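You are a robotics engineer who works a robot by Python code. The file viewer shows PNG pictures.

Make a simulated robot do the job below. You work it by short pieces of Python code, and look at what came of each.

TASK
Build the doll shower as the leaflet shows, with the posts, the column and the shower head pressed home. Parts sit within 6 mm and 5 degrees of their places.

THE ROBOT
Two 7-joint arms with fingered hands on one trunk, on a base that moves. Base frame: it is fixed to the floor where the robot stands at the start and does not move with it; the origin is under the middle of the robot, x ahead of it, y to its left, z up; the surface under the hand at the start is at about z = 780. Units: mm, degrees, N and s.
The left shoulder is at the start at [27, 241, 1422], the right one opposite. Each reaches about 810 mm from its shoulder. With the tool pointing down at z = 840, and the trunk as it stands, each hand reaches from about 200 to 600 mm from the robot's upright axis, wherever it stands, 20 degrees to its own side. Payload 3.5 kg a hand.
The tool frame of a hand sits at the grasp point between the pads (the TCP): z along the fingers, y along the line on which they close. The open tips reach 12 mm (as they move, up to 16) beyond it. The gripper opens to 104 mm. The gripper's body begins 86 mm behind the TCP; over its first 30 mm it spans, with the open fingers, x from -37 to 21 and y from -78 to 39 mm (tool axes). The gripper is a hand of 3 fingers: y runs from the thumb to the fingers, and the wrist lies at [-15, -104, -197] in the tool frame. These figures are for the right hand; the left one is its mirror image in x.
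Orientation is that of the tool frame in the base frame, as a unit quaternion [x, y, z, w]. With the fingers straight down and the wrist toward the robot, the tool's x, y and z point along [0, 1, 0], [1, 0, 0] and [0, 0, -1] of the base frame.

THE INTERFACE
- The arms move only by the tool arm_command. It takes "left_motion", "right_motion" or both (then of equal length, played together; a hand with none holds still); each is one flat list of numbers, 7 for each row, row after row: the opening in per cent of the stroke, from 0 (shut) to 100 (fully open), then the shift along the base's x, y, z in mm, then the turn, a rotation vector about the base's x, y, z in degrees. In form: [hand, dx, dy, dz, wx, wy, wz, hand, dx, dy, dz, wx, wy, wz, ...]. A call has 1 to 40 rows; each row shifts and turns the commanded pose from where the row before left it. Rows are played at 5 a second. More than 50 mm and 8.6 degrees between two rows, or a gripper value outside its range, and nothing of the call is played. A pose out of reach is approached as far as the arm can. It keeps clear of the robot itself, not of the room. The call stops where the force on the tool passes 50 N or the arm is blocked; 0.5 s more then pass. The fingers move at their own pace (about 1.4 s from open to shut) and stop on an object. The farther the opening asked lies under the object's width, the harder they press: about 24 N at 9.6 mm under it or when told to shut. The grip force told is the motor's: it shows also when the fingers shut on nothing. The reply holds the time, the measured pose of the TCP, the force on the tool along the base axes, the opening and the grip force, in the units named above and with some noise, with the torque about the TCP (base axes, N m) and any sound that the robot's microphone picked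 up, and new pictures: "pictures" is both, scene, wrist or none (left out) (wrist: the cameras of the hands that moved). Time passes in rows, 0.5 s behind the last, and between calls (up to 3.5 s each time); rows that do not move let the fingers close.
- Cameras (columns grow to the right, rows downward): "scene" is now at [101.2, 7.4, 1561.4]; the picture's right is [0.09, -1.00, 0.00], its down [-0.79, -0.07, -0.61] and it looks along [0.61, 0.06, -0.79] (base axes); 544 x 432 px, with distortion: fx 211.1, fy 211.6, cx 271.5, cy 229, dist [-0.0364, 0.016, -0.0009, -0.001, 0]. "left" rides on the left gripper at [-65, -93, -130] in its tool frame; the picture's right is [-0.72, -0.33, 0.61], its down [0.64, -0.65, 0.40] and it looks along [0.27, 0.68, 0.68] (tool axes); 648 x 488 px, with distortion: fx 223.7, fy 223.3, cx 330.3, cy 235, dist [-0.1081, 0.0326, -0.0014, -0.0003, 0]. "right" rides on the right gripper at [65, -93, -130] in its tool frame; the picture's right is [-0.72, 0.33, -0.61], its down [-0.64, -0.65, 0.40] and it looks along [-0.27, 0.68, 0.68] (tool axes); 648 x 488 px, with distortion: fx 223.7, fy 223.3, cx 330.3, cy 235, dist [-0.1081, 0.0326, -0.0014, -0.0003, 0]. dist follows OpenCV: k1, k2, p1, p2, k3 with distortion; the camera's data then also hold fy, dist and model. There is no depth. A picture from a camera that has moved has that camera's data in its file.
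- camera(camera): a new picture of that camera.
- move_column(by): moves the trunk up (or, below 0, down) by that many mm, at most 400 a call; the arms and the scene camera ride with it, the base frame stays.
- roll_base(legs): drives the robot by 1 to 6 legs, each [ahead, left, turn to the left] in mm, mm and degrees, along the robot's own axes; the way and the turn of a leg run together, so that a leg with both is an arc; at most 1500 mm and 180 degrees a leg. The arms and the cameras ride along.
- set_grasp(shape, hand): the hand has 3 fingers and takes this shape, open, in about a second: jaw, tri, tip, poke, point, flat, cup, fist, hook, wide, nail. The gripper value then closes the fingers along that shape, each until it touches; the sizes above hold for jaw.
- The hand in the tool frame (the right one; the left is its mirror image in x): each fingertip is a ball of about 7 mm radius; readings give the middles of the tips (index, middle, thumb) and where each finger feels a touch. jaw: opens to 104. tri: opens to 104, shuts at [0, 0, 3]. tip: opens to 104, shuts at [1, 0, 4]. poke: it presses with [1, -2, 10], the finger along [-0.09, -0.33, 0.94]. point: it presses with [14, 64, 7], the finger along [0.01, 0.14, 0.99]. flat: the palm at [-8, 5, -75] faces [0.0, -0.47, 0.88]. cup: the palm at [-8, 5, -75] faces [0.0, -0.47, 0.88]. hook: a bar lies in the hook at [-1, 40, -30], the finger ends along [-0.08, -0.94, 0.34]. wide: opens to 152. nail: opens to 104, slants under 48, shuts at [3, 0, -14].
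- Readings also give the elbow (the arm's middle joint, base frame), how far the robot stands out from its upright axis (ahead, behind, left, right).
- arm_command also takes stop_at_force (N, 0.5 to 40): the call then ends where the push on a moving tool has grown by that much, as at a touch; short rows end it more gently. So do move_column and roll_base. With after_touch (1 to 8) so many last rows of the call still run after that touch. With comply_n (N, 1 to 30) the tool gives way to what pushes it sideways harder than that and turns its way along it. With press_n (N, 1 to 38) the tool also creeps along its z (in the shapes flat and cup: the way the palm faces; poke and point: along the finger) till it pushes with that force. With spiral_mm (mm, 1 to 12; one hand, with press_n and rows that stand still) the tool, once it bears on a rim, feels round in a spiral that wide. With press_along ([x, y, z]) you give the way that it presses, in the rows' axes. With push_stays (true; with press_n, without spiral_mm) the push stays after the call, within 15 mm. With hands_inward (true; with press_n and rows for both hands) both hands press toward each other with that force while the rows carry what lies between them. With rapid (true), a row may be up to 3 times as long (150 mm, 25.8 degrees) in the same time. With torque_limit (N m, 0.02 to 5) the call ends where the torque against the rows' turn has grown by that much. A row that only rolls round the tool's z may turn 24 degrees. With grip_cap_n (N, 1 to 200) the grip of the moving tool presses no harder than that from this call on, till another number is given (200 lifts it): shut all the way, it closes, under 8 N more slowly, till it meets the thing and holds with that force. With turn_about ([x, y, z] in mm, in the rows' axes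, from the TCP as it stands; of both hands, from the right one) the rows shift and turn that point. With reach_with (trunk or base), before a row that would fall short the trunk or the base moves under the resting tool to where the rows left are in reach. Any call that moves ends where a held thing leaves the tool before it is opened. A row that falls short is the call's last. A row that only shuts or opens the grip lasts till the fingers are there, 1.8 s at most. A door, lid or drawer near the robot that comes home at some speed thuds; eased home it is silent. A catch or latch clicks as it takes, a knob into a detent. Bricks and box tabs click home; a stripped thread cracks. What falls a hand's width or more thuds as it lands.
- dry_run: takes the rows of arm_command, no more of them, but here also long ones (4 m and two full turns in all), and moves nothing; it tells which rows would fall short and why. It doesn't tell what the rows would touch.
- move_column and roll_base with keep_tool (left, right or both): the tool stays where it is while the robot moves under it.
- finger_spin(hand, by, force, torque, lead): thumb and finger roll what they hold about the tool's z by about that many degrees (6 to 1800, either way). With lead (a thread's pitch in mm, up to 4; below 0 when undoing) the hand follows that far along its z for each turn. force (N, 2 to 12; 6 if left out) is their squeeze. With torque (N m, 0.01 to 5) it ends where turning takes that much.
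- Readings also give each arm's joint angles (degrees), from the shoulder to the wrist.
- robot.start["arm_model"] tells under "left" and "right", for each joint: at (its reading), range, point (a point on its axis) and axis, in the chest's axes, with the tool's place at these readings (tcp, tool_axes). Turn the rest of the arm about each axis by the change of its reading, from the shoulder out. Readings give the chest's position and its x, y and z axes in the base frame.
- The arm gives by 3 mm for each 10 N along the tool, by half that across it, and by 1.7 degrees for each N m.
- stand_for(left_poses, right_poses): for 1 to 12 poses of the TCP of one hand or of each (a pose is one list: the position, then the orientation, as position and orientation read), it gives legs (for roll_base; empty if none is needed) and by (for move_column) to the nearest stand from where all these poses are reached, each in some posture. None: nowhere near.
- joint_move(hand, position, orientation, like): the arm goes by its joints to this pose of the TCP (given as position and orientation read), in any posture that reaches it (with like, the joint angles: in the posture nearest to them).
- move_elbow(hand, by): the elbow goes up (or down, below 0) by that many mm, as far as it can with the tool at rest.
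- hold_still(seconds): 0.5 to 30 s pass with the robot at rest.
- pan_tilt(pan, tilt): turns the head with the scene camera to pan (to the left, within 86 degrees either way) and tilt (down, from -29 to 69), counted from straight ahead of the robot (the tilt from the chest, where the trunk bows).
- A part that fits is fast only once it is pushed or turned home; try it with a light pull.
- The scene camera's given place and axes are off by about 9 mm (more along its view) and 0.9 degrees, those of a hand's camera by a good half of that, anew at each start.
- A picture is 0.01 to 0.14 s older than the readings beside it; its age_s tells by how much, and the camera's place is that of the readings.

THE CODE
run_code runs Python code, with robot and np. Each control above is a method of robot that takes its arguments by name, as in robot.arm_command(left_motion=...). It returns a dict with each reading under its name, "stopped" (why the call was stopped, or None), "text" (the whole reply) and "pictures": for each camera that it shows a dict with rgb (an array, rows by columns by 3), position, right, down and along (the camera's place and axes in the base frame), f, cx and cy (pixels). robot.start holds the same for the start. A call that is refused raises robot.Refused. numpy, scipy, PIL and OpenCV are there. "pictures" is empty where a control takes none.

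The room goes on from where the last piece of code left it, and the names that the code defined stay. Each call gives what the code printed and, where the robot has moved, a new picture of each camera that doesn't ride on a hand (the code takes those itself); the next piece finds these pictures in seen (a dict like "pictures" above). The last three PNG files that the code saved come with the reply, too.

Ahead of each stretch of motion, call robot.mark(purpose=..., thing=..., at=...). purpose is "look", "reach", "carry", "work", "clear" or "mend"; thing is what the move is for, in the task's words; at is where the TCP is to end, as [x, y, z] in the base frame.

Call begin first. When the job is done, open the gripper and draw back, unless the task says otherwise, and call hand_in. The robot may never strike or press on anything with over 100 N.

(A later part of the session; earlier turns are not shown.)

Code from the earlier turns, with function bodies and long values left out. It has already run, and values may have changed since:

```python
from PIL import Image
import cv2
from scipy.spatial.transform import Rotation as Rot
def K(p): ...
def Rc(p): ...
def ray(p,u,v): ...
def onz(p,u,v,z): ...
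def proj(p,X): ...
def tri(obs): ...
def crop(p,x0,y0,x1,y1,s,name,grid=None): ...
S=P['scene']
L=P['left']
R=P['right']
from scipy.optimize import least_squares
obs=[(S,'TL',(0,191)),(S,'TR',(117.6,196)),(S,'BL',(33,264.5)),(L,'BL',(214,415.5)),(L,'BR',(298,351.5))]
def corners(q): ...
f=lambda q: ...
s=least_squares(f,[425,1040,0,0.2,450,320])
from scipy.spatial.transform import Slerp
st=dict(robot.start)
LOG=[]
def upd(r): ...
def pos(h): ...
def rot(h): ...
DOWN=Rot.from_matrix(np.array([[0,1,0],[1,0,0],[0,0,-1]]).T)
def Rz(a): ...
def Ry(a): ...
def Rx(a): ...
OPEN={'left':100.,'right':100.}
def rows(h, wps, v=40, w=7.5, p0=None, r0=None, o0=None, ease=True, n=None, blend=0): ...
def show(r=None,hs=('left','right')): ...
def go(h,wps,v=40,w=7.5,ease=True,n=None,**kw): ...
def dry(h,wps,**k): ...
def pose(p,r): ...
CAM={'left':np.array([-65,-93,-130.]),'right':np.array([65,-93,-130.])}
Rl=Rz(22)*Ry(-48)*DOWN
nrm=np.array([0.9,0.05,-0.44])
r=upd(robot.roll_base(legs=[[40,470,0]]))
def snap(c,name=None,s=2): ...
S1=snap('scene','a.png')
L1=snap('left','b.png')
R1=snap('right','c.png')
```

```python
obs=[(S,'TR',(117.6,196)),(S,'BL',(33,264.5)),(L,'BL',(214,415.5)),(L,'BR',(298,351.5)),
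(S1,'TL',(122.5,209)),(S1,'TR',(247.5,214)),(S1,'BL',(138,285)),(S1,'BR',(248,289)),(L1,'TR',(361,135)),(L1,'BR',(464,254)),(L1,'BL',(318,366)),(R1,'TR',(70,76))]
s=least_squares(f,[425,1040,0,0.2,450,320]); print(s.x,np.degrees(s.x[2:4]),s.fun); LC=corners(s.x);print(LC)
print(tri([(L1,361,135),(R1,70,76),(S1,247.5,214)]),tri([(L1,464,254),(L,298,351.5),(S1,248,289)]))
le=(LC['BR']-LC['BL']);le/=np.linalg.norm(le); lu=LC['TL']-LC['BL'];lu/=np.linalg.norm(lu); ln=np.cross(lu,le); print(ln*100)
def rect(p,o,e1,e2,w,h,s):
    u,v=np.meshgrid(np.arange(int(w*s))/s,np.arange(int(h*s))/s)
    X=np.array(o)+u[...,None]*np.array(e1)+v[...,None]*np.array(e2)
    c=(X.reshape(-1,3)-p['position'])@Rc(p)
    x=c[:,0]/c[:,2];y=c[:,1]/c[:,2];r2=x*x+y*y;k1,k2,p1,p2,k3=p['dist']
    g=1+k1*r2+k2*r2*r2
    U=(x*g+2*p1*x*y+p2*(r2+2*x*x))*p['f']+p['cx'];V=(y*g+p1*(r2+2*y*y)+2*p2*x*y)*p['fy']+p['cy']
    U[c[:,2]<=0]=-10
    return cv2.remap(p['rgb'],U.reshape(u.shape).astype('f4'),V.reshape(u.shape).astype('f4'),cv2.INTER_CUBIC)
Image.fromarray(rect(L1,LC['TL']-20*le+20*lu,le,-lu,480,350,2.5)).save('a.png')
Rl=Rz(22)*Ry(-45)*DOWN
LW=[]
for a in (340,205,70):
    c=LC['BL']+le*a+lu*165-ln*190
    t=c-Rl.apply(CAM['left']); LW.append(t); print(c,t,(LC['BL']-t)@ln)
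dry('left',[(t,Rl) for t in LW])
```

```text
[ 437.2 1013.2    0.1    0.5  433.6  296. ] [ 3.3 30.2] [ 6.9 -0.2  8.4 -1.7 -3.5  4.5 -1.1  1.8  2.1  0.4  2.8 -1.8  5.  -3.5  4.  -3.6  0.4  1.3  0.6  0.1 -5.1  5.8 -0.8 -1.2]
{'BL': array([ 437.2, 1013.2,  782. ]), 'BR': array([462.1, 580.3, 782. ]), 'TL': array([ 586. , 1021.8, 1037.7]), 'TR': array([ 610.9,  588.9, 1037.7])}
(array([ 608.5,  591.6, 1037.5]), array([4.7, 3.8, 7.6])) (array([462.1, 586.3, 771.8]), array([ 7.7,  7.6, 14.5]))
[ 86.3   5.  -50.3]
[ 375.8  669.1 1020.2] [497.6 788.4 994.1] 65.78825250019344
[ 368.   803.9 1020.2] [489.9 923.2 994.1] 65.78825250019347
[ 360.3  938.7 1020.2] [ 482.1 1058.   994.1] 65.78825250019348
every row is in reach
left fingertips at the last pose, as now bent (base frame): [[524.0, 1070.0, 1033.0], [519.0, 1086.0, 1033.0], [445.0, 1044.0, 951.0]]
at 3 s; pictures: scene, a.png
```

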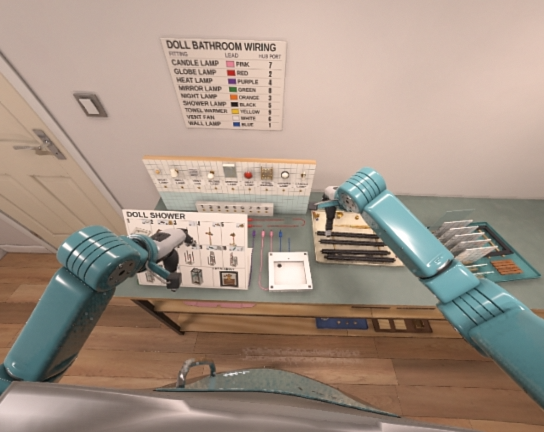

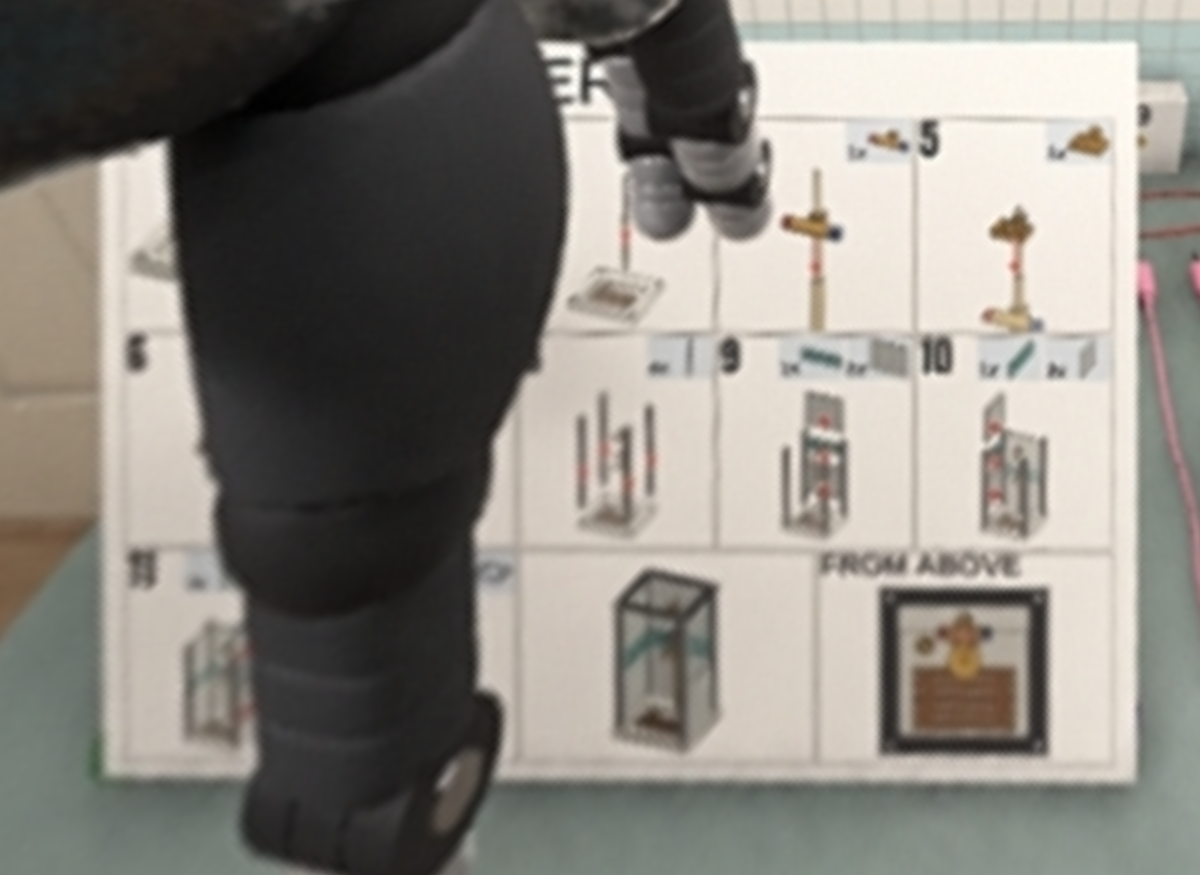

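```python
def avg(c,n=6):
    ps=[snap(c) for i in range(n)]
    p=dict(ps[0]); p['rgb']=np.clip(np.mean([q['rgb'].astype(float) for q in ps],0)+.5,0,255).astype('u1')
    for k in('position','right','down','along'): p[k]=np.mean([q[k] for q in ps],0)
    return p
LW=[LC['BL']+le*a+lu*150-ln*165-Rl.apply(CAM['left']) for a in (310,170,40)]
robot.mark(purpose='look',thing='leaflet',at=list(LW[0]))
go('left',[(LW[0]-ln*50,Rl,0),(LW[0],Rl,0,25)])
L2=avg('left'); Image.fromarray(L2['rgb']).resize((1296,976),Image.BICUBIC).save('a.png')
Image.fromarray(rect(L2,LC['TL']+170*le-10*lu,le,-lu,270,290,5)).save('b.png')
```

```text
t 5.6 stopped None
left [510.4 820.6 968. ] rv [  8.6 -44.4  21.1] F [-0.4, 1.0, -0.6] M [0.02, -0.01, 0.02] w 0.1 gf 0.1 J [-8.7, 3.6, 4.3, 87.2, -97.8, -17.9, 105.5]
at 6 s; pictures: scene, a.png, b.png
```

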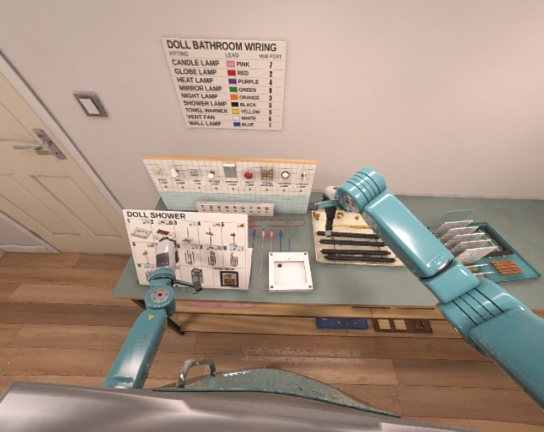

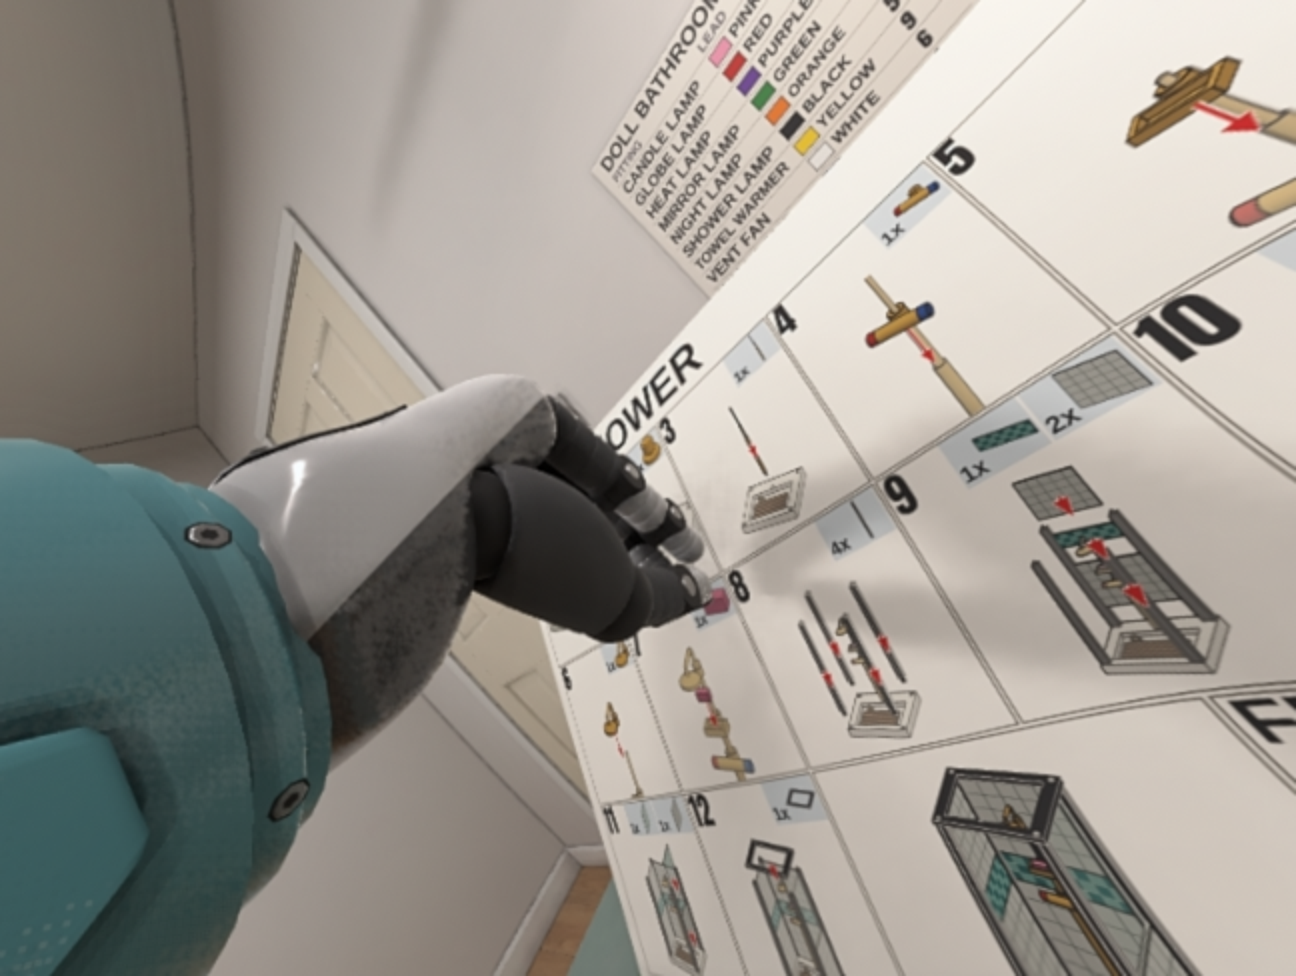

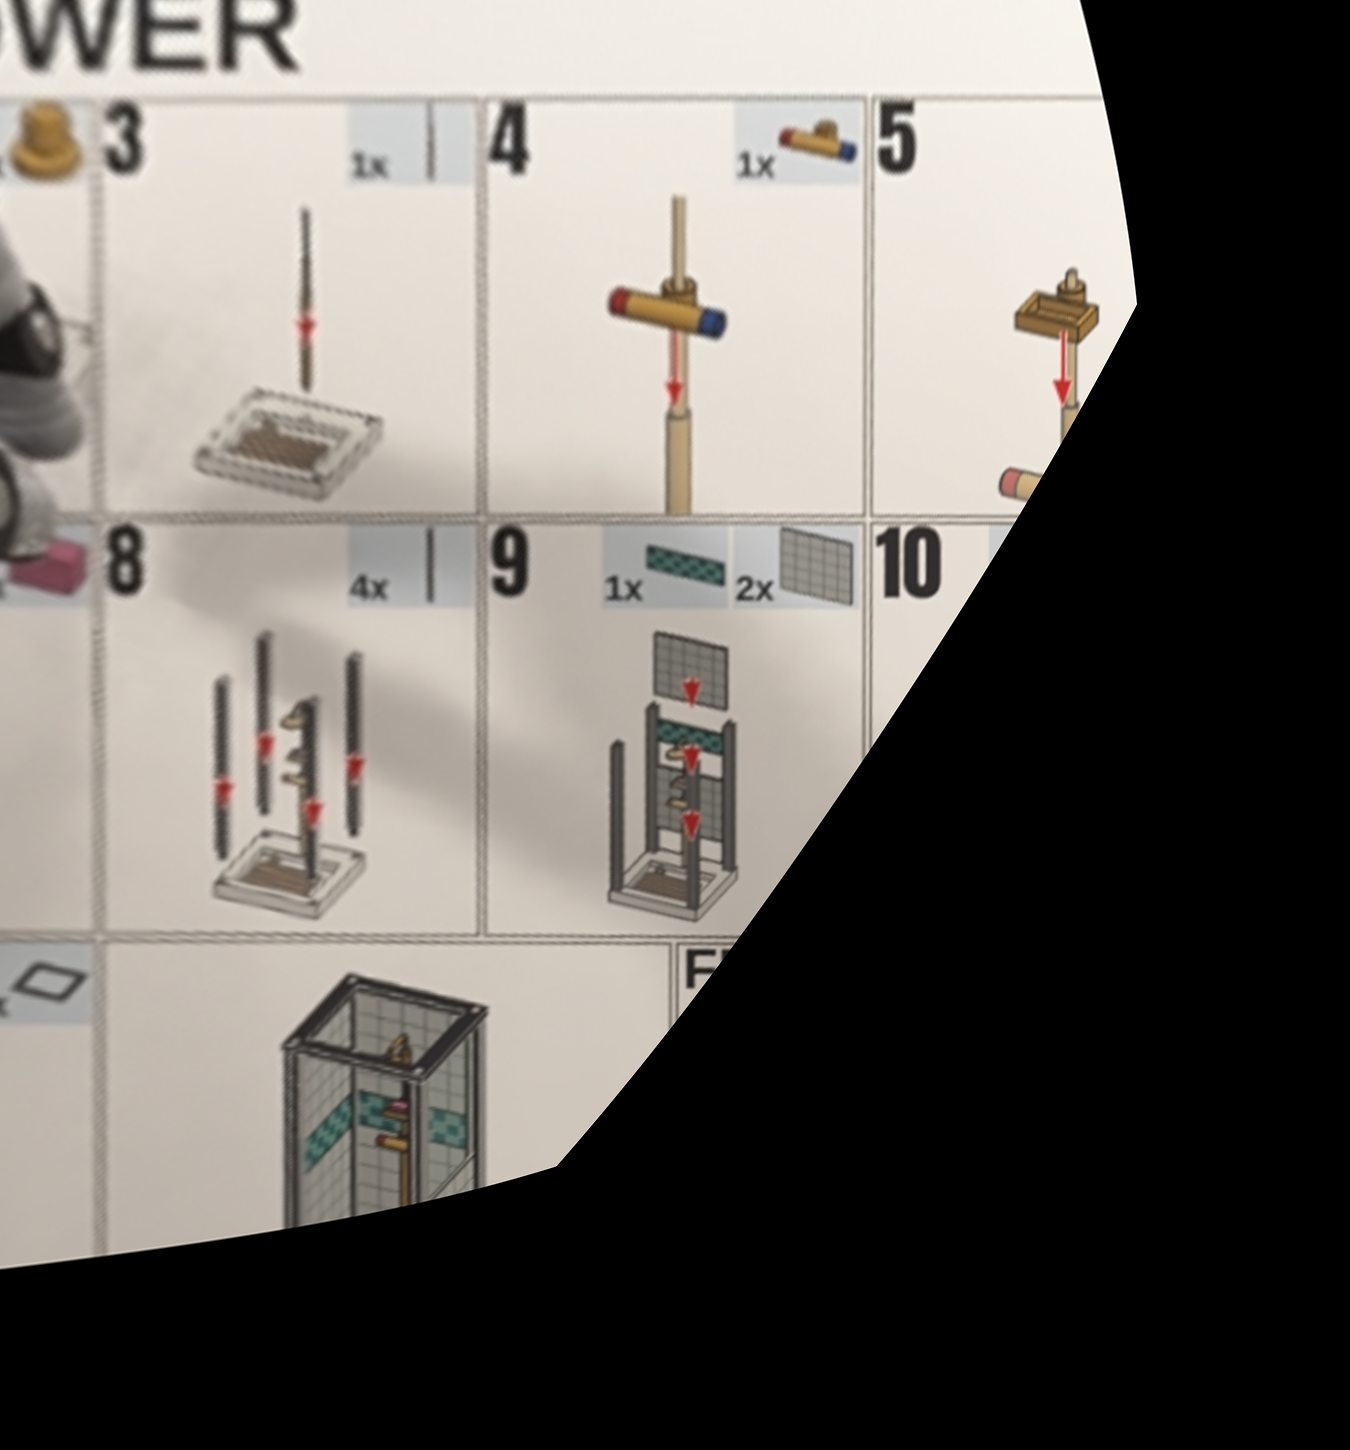

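```python
def lw(a,b): return LC['BL']+le*a+lu*b-ln*162-Rl.apply(CAM['left'])
dry('left',[(lw(385,75),Rl),(lw(150,45),Rl),(lw(135,165),Rl)])
robot.mark(purpose='look',thing='leaflet',at=list(lw(385,75)))
go('left',[(lw(385,75),Rl,0)])
L3=avg('left')
Image.fromarray(rect(L3,LC['TL']+200*le-20*lu,le,-lu,240,280,5)).save('a.png')
```

```text
every row is in reach
left fingertips at the last pose, as now bent (base frame): [[518.0, 991.0, 979.0], [511.0, 1007.0, 980.0], [505.0, 991.0, 970.0]]
t 7.0 stopped None
left [478.5 741.5 902.7] rv [  8.5 -44.7  20.7] F [0.8, -0.7, -0.7] M [0.0, 0.02, -0.03] w 0.1 gf 23.8 J [-5.8, 11.1, -23.7, 72.7, -99.5, -45.3, 121.8]
at 7 s; pictures: scene, a.png
```

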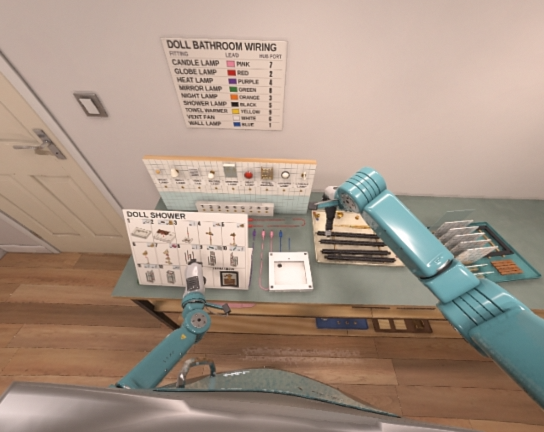

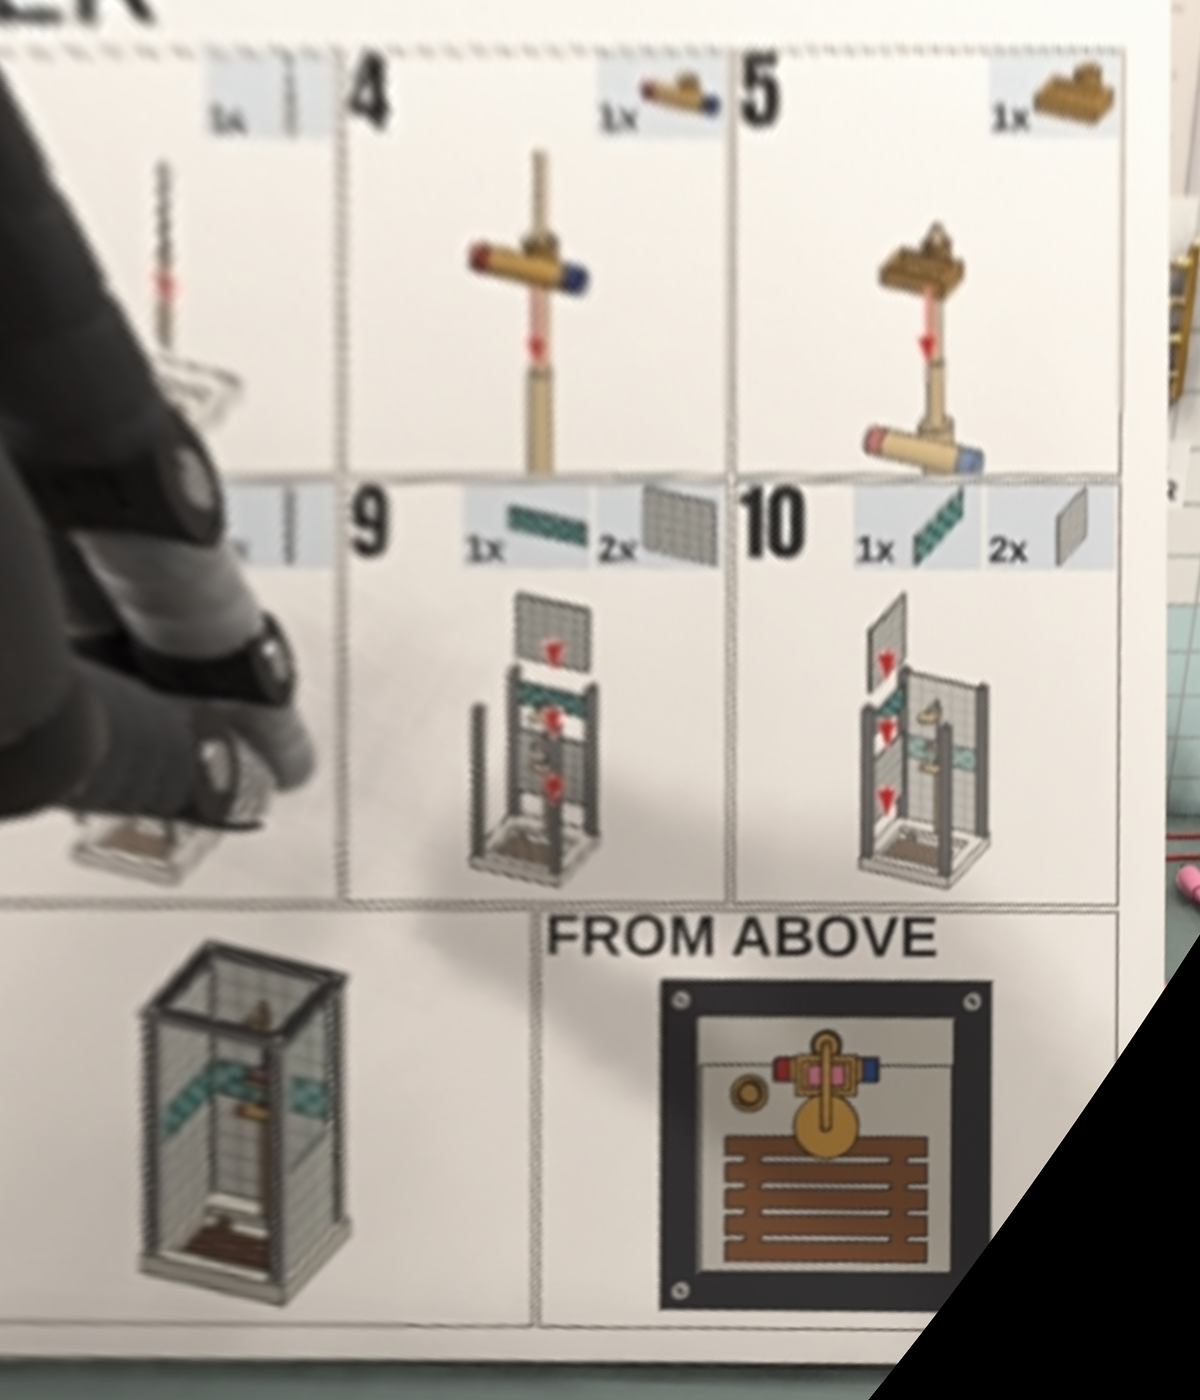

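```python
robot.mark(purpose='look',thing='leaflet',at=list(lw(150,40)))
go('left',[(lw(150,40),Rl,0)])
L4=avg('left')
Image.fromarray(rect(L4,LC['TL']+20*le-150*lu,le,-lu,230,150,6)).save('a.png')
robot.mark(purpose='look',thing='leaflet',at=list(lw(115,170)))
go('left',[(lw(115,170),Rl,0)])
L5=avg('left')
Image.fromarray(rect(L5,LC['TL']+20*le-20*lu,le,-lu,190,190,7)).save('b.png')
```

```text
t 9.4 stopped None
left [448.6 976.7 871.3] rv [  8.7 -44.1  21.1] F [-0.3, -1.1, 0.3] M [0.0, 0.03, 0.02] w 0.1 gf 24.1 J [0.1, 34.8, -30.5, 48.1, -107.6, -44.4, 165.8]
t 11.0 stopped None
left [ 512.2 1013.   983.8] rv [  8.4 -44.5  20.7] F [-0.9, 0.6, 0.1] M [0.0, -0.04, 0.01] w 0.1 gf 23.9 J [-4.3, 43.8, -14.0, 71.6, -88.9, -26.5, 141.8]
at 11 s; pictures: scene, a.png, b.png
```

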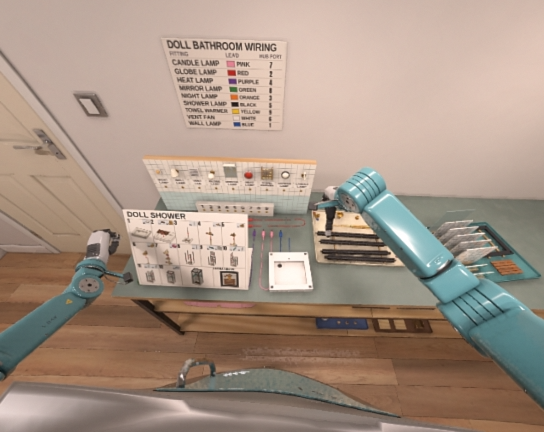

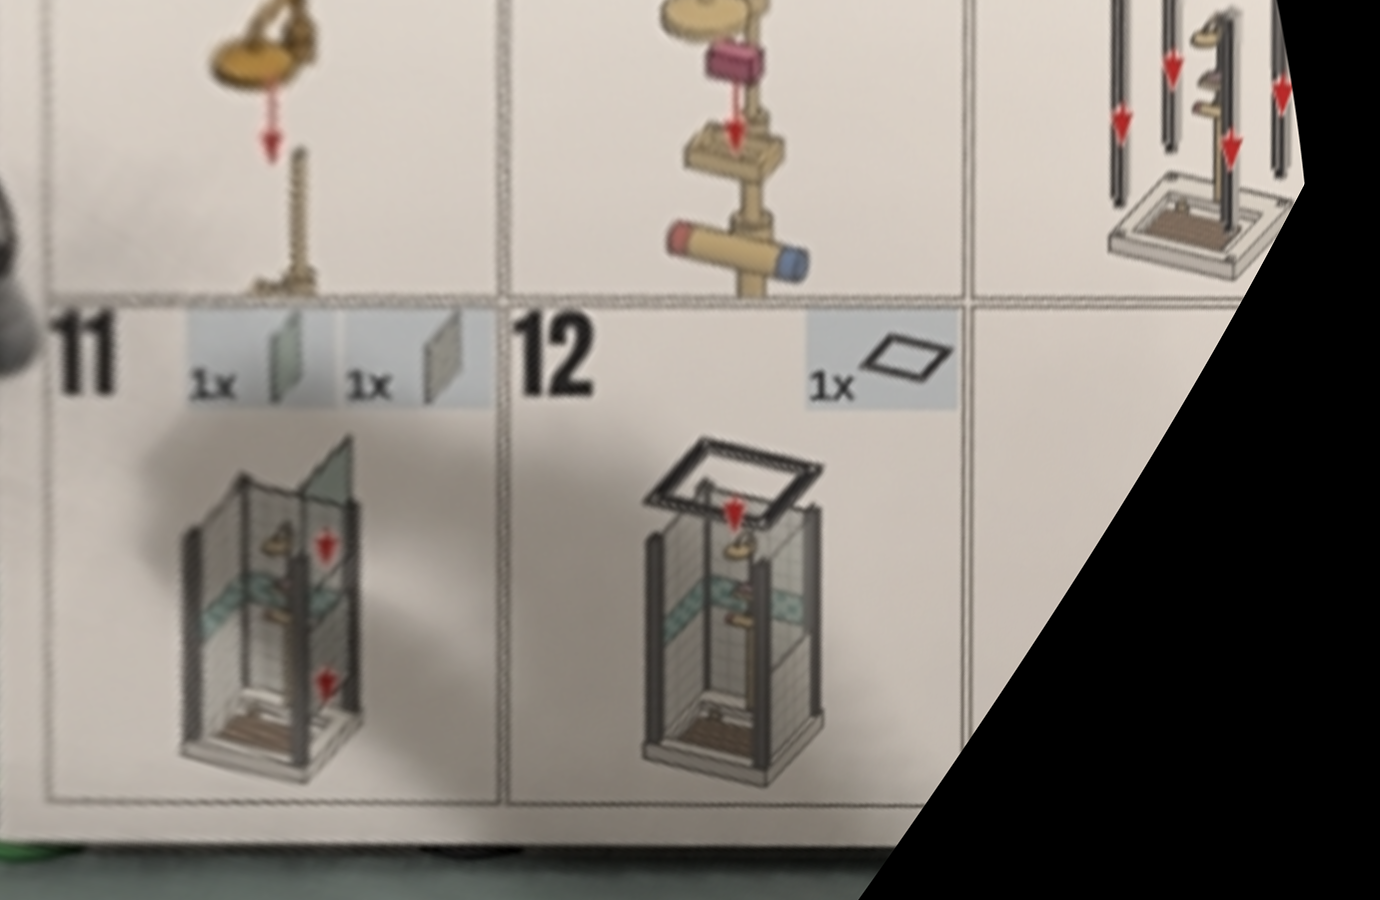

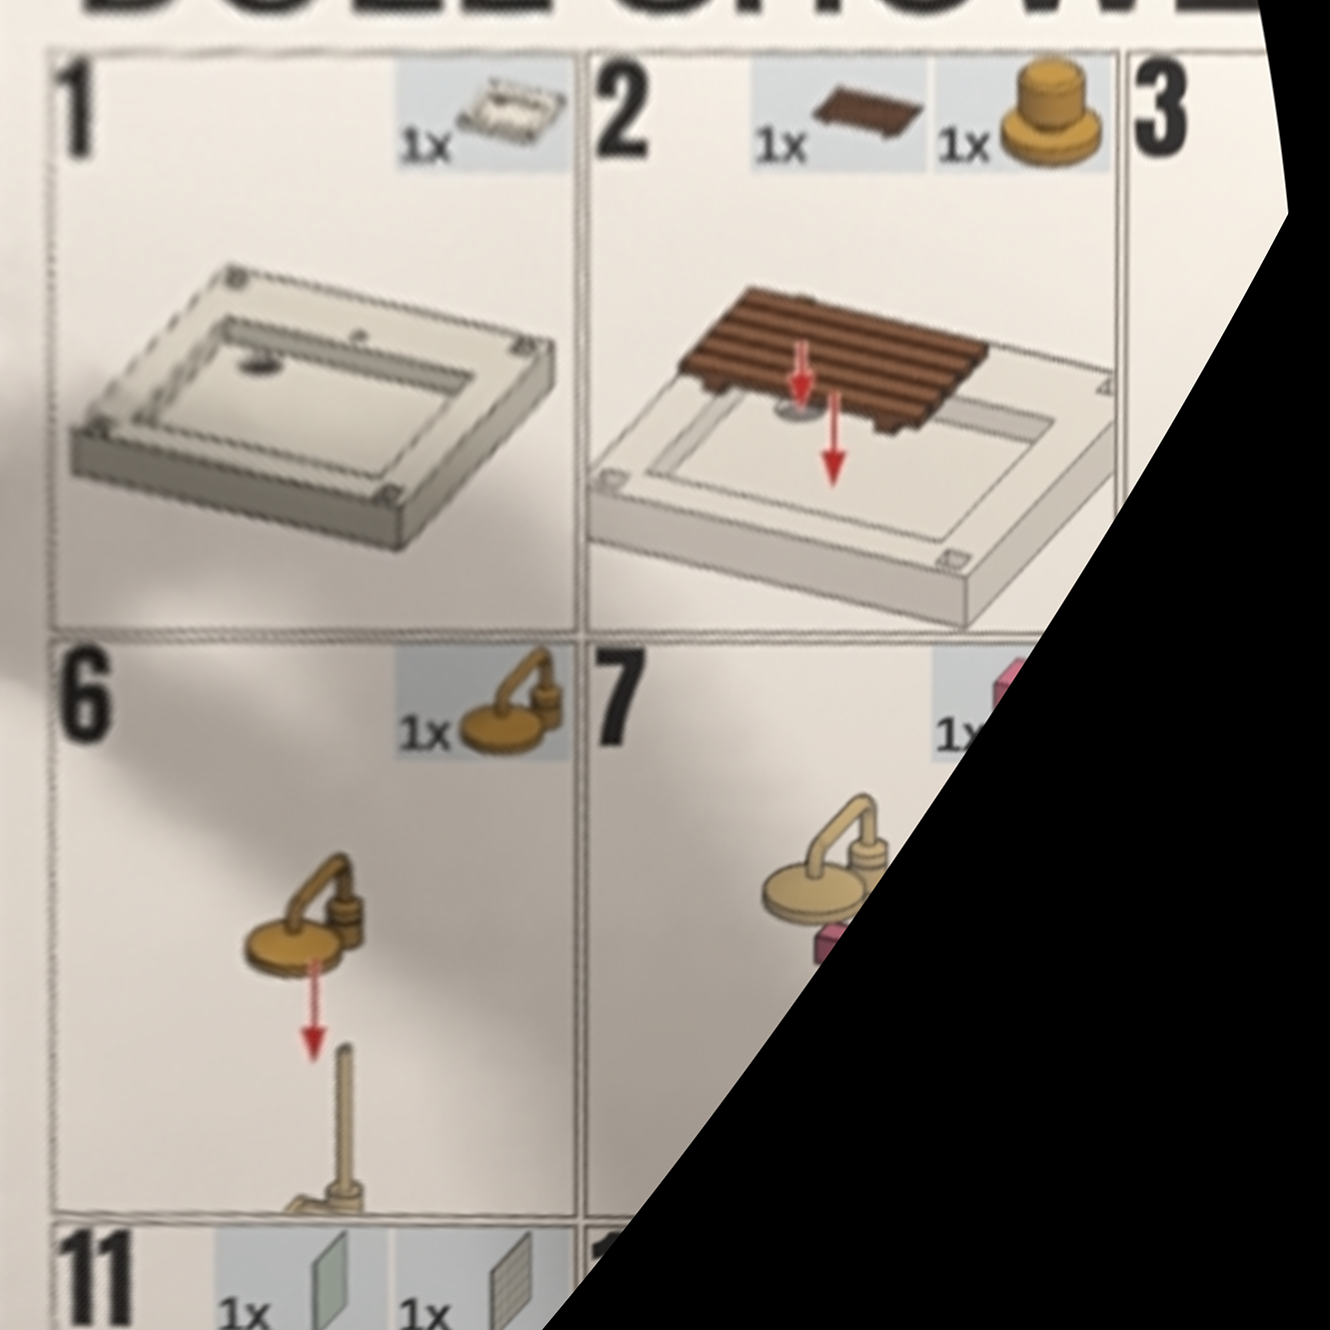

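```python
Image.fromarray(rect(L3,LC['BL']+322*le+90*lu,le,-lu,85,80,14)).save('a.png')
Image.fromarray(np.hstack([rect(L2,LC['BL']+200*le+170*lu,le,-lu,55,72,12),rect(L2,LC['BL']+280*le+175*lu,le,-lu,50,72,12)])).save('b.png')
Image.fromarray(rect(L2,LC['BL']+215*le+100*lu,le,-lu,65,60,16)).save('c.png')
```

```text
at 11 s; pictures: a.png, b.png, c.png
```

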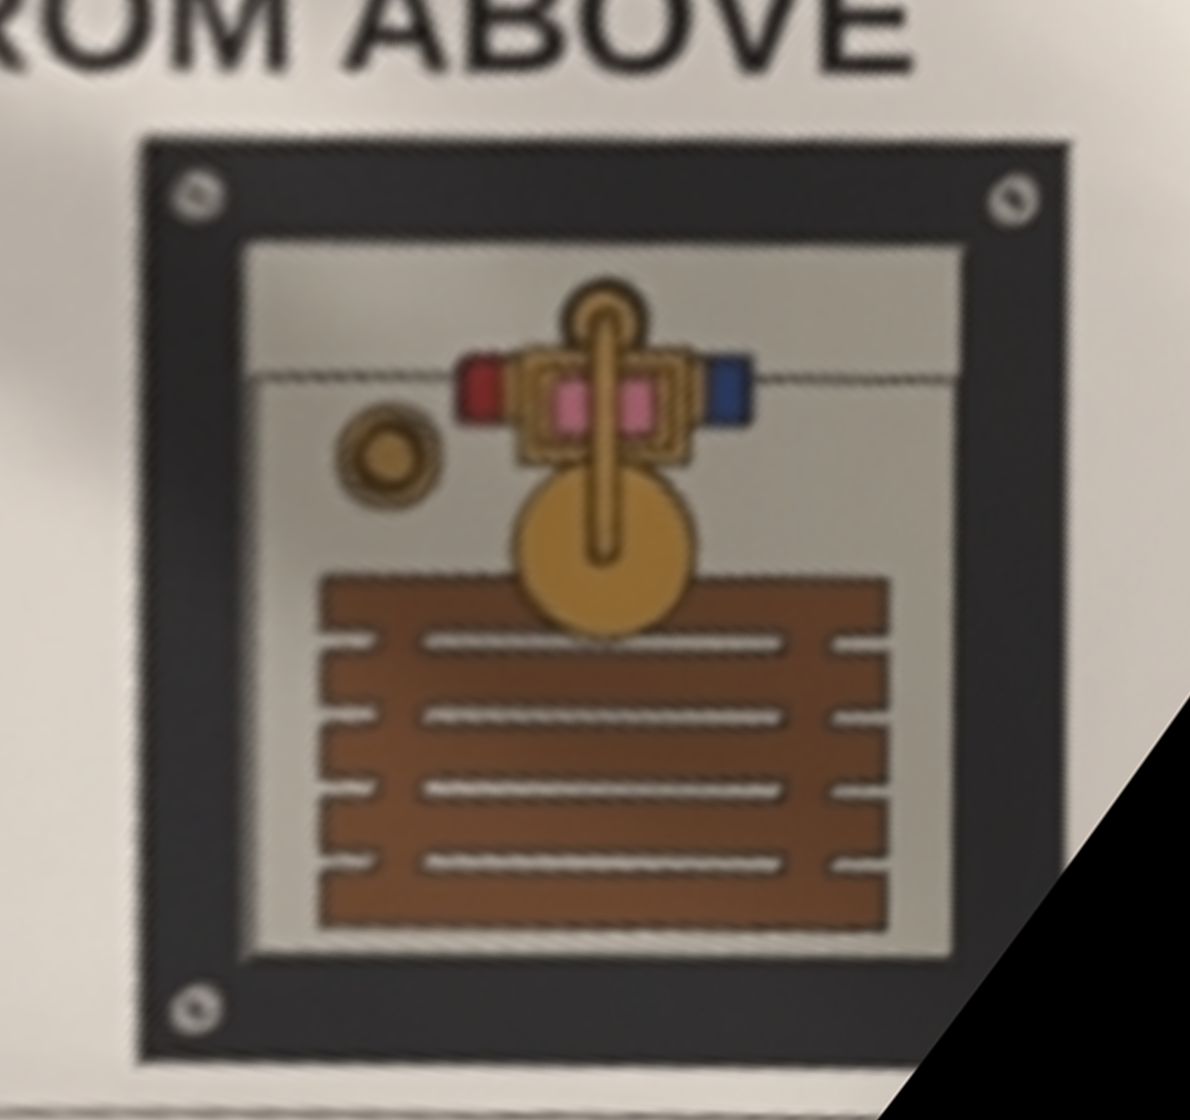

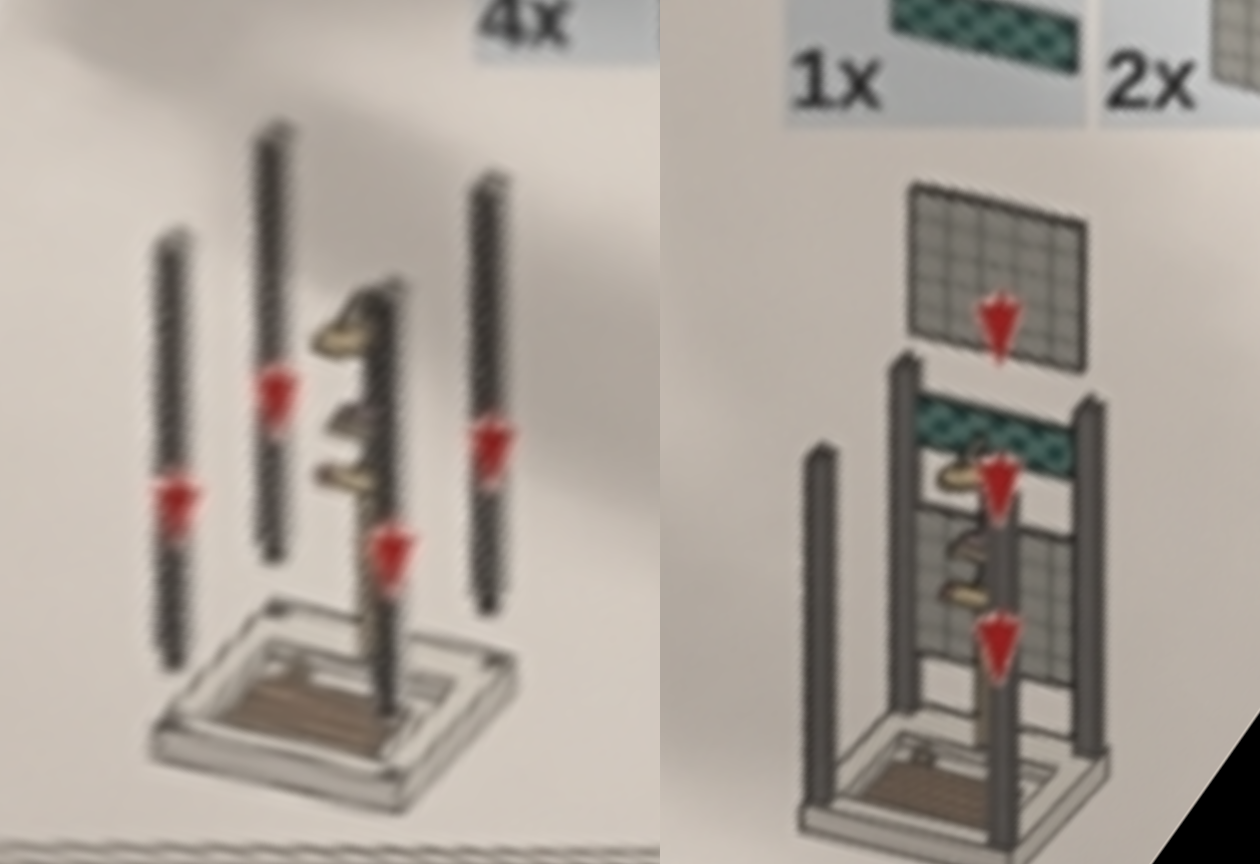

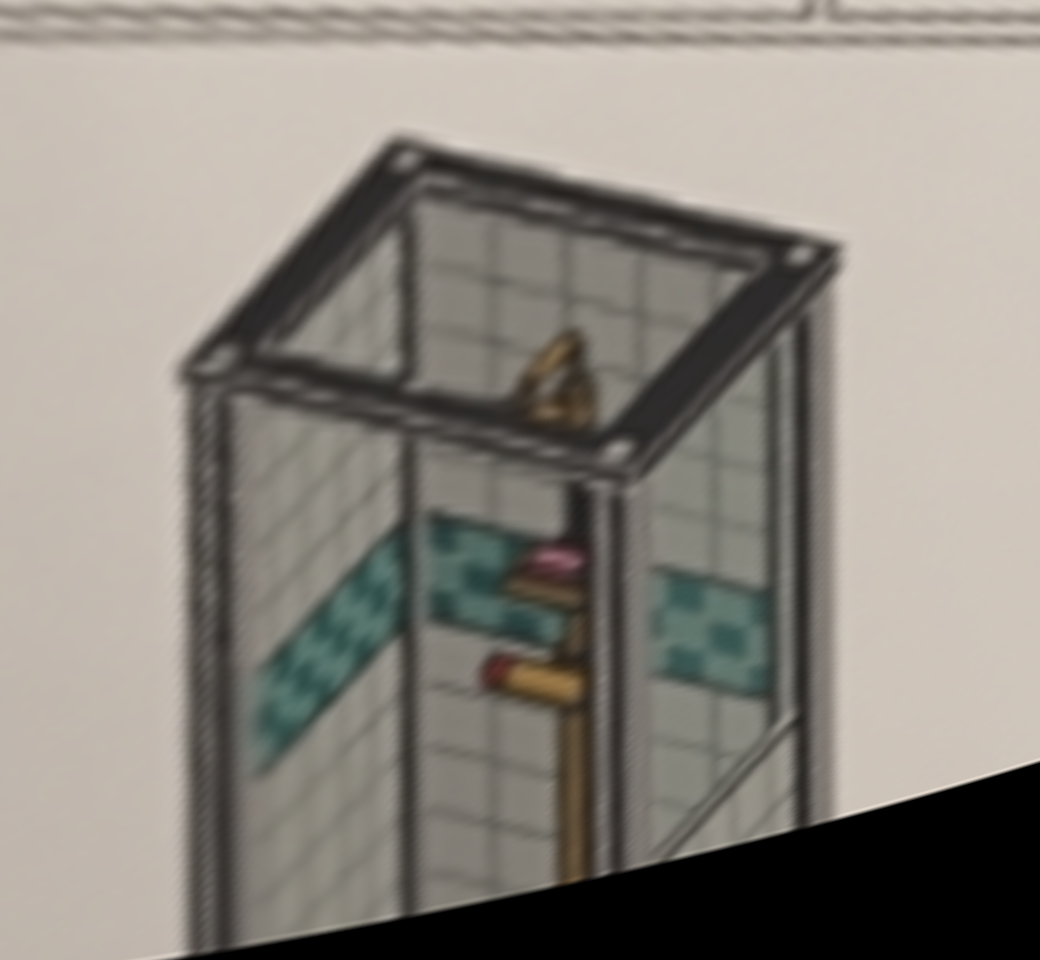

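```python
import scipy.sparse as sps, time
V={}   # name -> raw picture
def addv(n,p,cam): p['cam']=cam; p['name']=n; V[n]=p; return p
for n,p,c in [('S',S,'scene'),('S1',S1,'scene'),('L',L,'left'),('L1',L1,'left'),('L2',L2,'left'),('L3',L3,'left'),('L4',L4,'left'),('L5',L5,'left'),('R',R,'right'),('R1',R1,'right')]: addv(n,p,c)
addv('S2',avg('scene'),'scene'); addv('R2',avg('right'),'right')
CAL={c:np.zeros(6) for c in('scene','left','right')}
DV={}  # per-view extra correction
def orth(M):
    u,_,vt=np.linalg.svd(M); return u@vt
def cal(p,c=None,dv=None):
    if isinstance(p,str): p=V[p]
    c=CAL[p['cam']] if c is None else c
    if dv is None: dv=DV.get(p.get('name'),np.zeros(6))
    c=c+dv
    R0=orth(Rc(p)); R2=R0@Rot.from_rotvec(np.radians(c[3:])).as_matrix()
    q=dict(p); q['position']=np.array(p['position'])+R0@c[:3]; q['right'],q['down'],q['along']=R2.T
    return q
def proj(p,X):
    X=np.atleast_2d(np.array(X,float)); c=(X-p['position'])@Rc(p)
    z=np.where(c[:,2]>1,c[:,2],1e-3)
    x=c[:,0]/z;y=c[:,1]/z;r2=x*x+y*y;k1,k2,p1,p2,k3=p['dist']
    g=1+k1*r2+k2*r2*r2
    return np.stack([(x*g+2*p1*x*y+p2*(r2+2*x*x))*p['f']+p['cx'],(y*g+p1*(r2+2*y*y)+2*p2*x*y)*p['fy']+p['cy']],1)
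def handmask(p):
    m=np.ones(p['rgb'].shape[:2],'u1')
    if p['cam']!='scene':
        poly=np.array([[0,210],[100,225],[250,178],[290,190],[340,225],[365,290],[395,365],[365,380],[240,330],[170,390],[115,488],[0,488]])
        if p['cam']=='right': poly[:,0]=666-poly[:,0]
        cv2.fillPoly(m,[poly],0)
    return m
def rect2(p,o,e1,e2,w,h,s):
    u,v=np.meshgrid(np.arange(int(w*s))/s,np.arange(int(h*s))/s)
    X=np.array(o)+u[...,None]*np.array(e1)+v[...,None]*np.array(e2)
    uv=proj(p,X.reshape(-1,3)).reshape(u.shape+(2,)).astype('f4')
    uv=np.clip(uv,-1e4,1e4)
    im=cv2.remap(p['rgb'],uv[...,0],uv[...,1],cv2.INTER_CUBIC)
    m=cv2.remap(handmask(p),uv[...,0],uv[...,1],cv2.INTER_NEAREST)
    return im,m,uv
def jac(p,X,e1,e2):
    a=proj(p,[X,X+e1,X+e2]); return np.array([a[1]-a[0],a[2]-a[0]]).T  # px per mm
def patch(p,X,e1,e2,half,step):
    g=np.arange(-half,half+1)*step; u,v=np.meshgrid(g,g)
    uv=proj(p,(X+u[...,None]*e1+v[...,None]*e2).reshape(-1,3)).reshape(u.shape+(2,)); uv=np.clip(uv,-1e4,1e4).astype('f4')
    if 'g' not in V[p['name']]: V[p['name']]['g']=cv2.cvtColor(p['rgb'],cv2.COLOR_RGB2GRAY).astype('f4'); V[p['name']]['m']=handmask(p)
    q=V[p['name']]
    return cv2.remap(q['g'],uv[...,0],uv[...,1],cv2.INTER_CUBIC), cv2.remap(q['m'],uv[...,0],uv[...,1],cv2.INTER_NEAREST)
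def ablur(im,C):
    C=C+np.eye(2)*0.05; k=int(min(12,np.ceil(3*np.sqrt(np.linalg.eigvalsh(C)[1])))); g=np.mgrid[-k:k+1,-k:k+1][::-1].reshape(2,-1)
    w=np.exp(-.5*np.sum(g*(np.linalg.inv(C)@g),0)).reshape(2*k+1,2*k+1); return cv2.filter2D(im,-1,(w/w.sum()).astype('f4'))
def match(pa,pb,Xa,e1,e2,search,Xb=None,thr=0.9,hp=7):
    Xb=Xa if Xb is None else Xb
    for p,X in((pa,Xa),(pb,Xb)):
        d=X-p['position']
        if d@p['along']<0.35*np.linalg.norm(d): return None
        u=proj(p,X)[0]; H,W=p['rgb'].shape[:2]
        if not(6<u[0]<W-6 and 6<u[1]<H-6): return None
    Ja,Jb=jac(pa,Xa,e1,e2),jac(pb,Xb,e1,e2)
    sa,sb=np.linalg.svd(Ja)[1],np.linalg.svd(Jb)[1]
    if sa[0]/sa[1]>3.5 or sb[0]/sb[1]>3.5: return None
    res=1/min(np.sqrt(sa.prod()),np.sqrt(sb.prod())); step=res/2
    h=2*hp; sr=int(search/step)+2
    A,ma=patch(pa,Xa,e1,e2,h+6,step); B,mb=patch(pb,Xb,e1,e2,h+sr+6,step)
    if ma[6:-6,6:-6].min()==0: return None
    Ca=np.linalg.inv(Ja.T@Ja)*0.6/step**2; Cb=np.linalg.inv(Jb.T@Jb)*0.6/step**2
    A=ablur(A,Cb)[6:-6,6:-6]; B=ablur(B,Ca)[6:-6,6:-6]; mb=mb[6:-6,6:-6]
    if A.std()<3: return None
    c=cv2.matchTemplate(B,A,cv2.TM_CCOEFF_NORMED); j,i=np.unravel_index(c.argmax(),c.shape)
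    if c[j,i]<thr or not(0<i<c.shape[1]-1 and 0<j<c.shape[0]-1): return None
    if mb[j:j+2*h+1,i:i+2*h+1].min()==0: return None
    c2=c.copy(); c2[max(0,j-5):j+6,max(0,i-5):i+6]=-1
    if c2.max()>c[j,i]-0.05: return None
    gx=(c[j,i+1]-c[j,i-1])/2;gy=(c[j+1,i]-c[j-1,i])/2
    Hs=np.array([[c[j,i+1]+c[j,i-1]-2*c[j,i],(c[j+1,i+1]+c[j-1,i-1]-c[j+1,i-1]-c[j-1,i+1])/4],[0,c[j+1,i]+c[j-1,i]-2*c[j,i]]]);Hs[1,0]=Hs[0,1]
    d=-np.linalg.solve(Hs,[gx,gy])
    if abs(d).max()>1.2: return None
    return proj(pb,Xb+(i+d[0]-sr)*step*e1+(j+d[1]-sr)*step*e2)[0]
print(tri([(S1,286,41),(L1,0,0)]) if 0 else '')
print('poster BR',tri([(S,180,120.5),(S1,282,130),(L,206,160),(L1,302,46),(R1,353,49)]))
print('poster BL',tri([(S,91,119),(S1,187,127.5),(L1,214,157)]))
print('board TR',tri([(S,205,149),(S1,316,161),(L,246,153),(L1,379,11),(R1,374,140)]))
print('board BR',tri([(S,215,201),(S1,307,214),(L1,424,109),(R1,292,217),(R,152,80)]))
print('board TL',tri([(S,39,145),(S1,143,157)]))
```

```text
poster BR (array([1042.9,  506. , 1109.7]), array([7.8, 6.4, 9.3, 3.2, 6.9]))
poster BL (array([1003.8,  915.7, 1116.1]), array([4.6, 3.6, 8. ]))
board TR (array([ 888.1,  356.3, 1067.2]), array([5. , 7.8, 8. , 1.6, 7.9]))
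board BR (array([874.3, 358.3, 780.7]), array([17.6, 14.5,  7.9, 11.2, 13.5]))
board TL (array([ 811.9, 1036.6, 1094.5]), array([1.4, 1.4]))
at 11 s; pictures: none, as the robot has not moved
```

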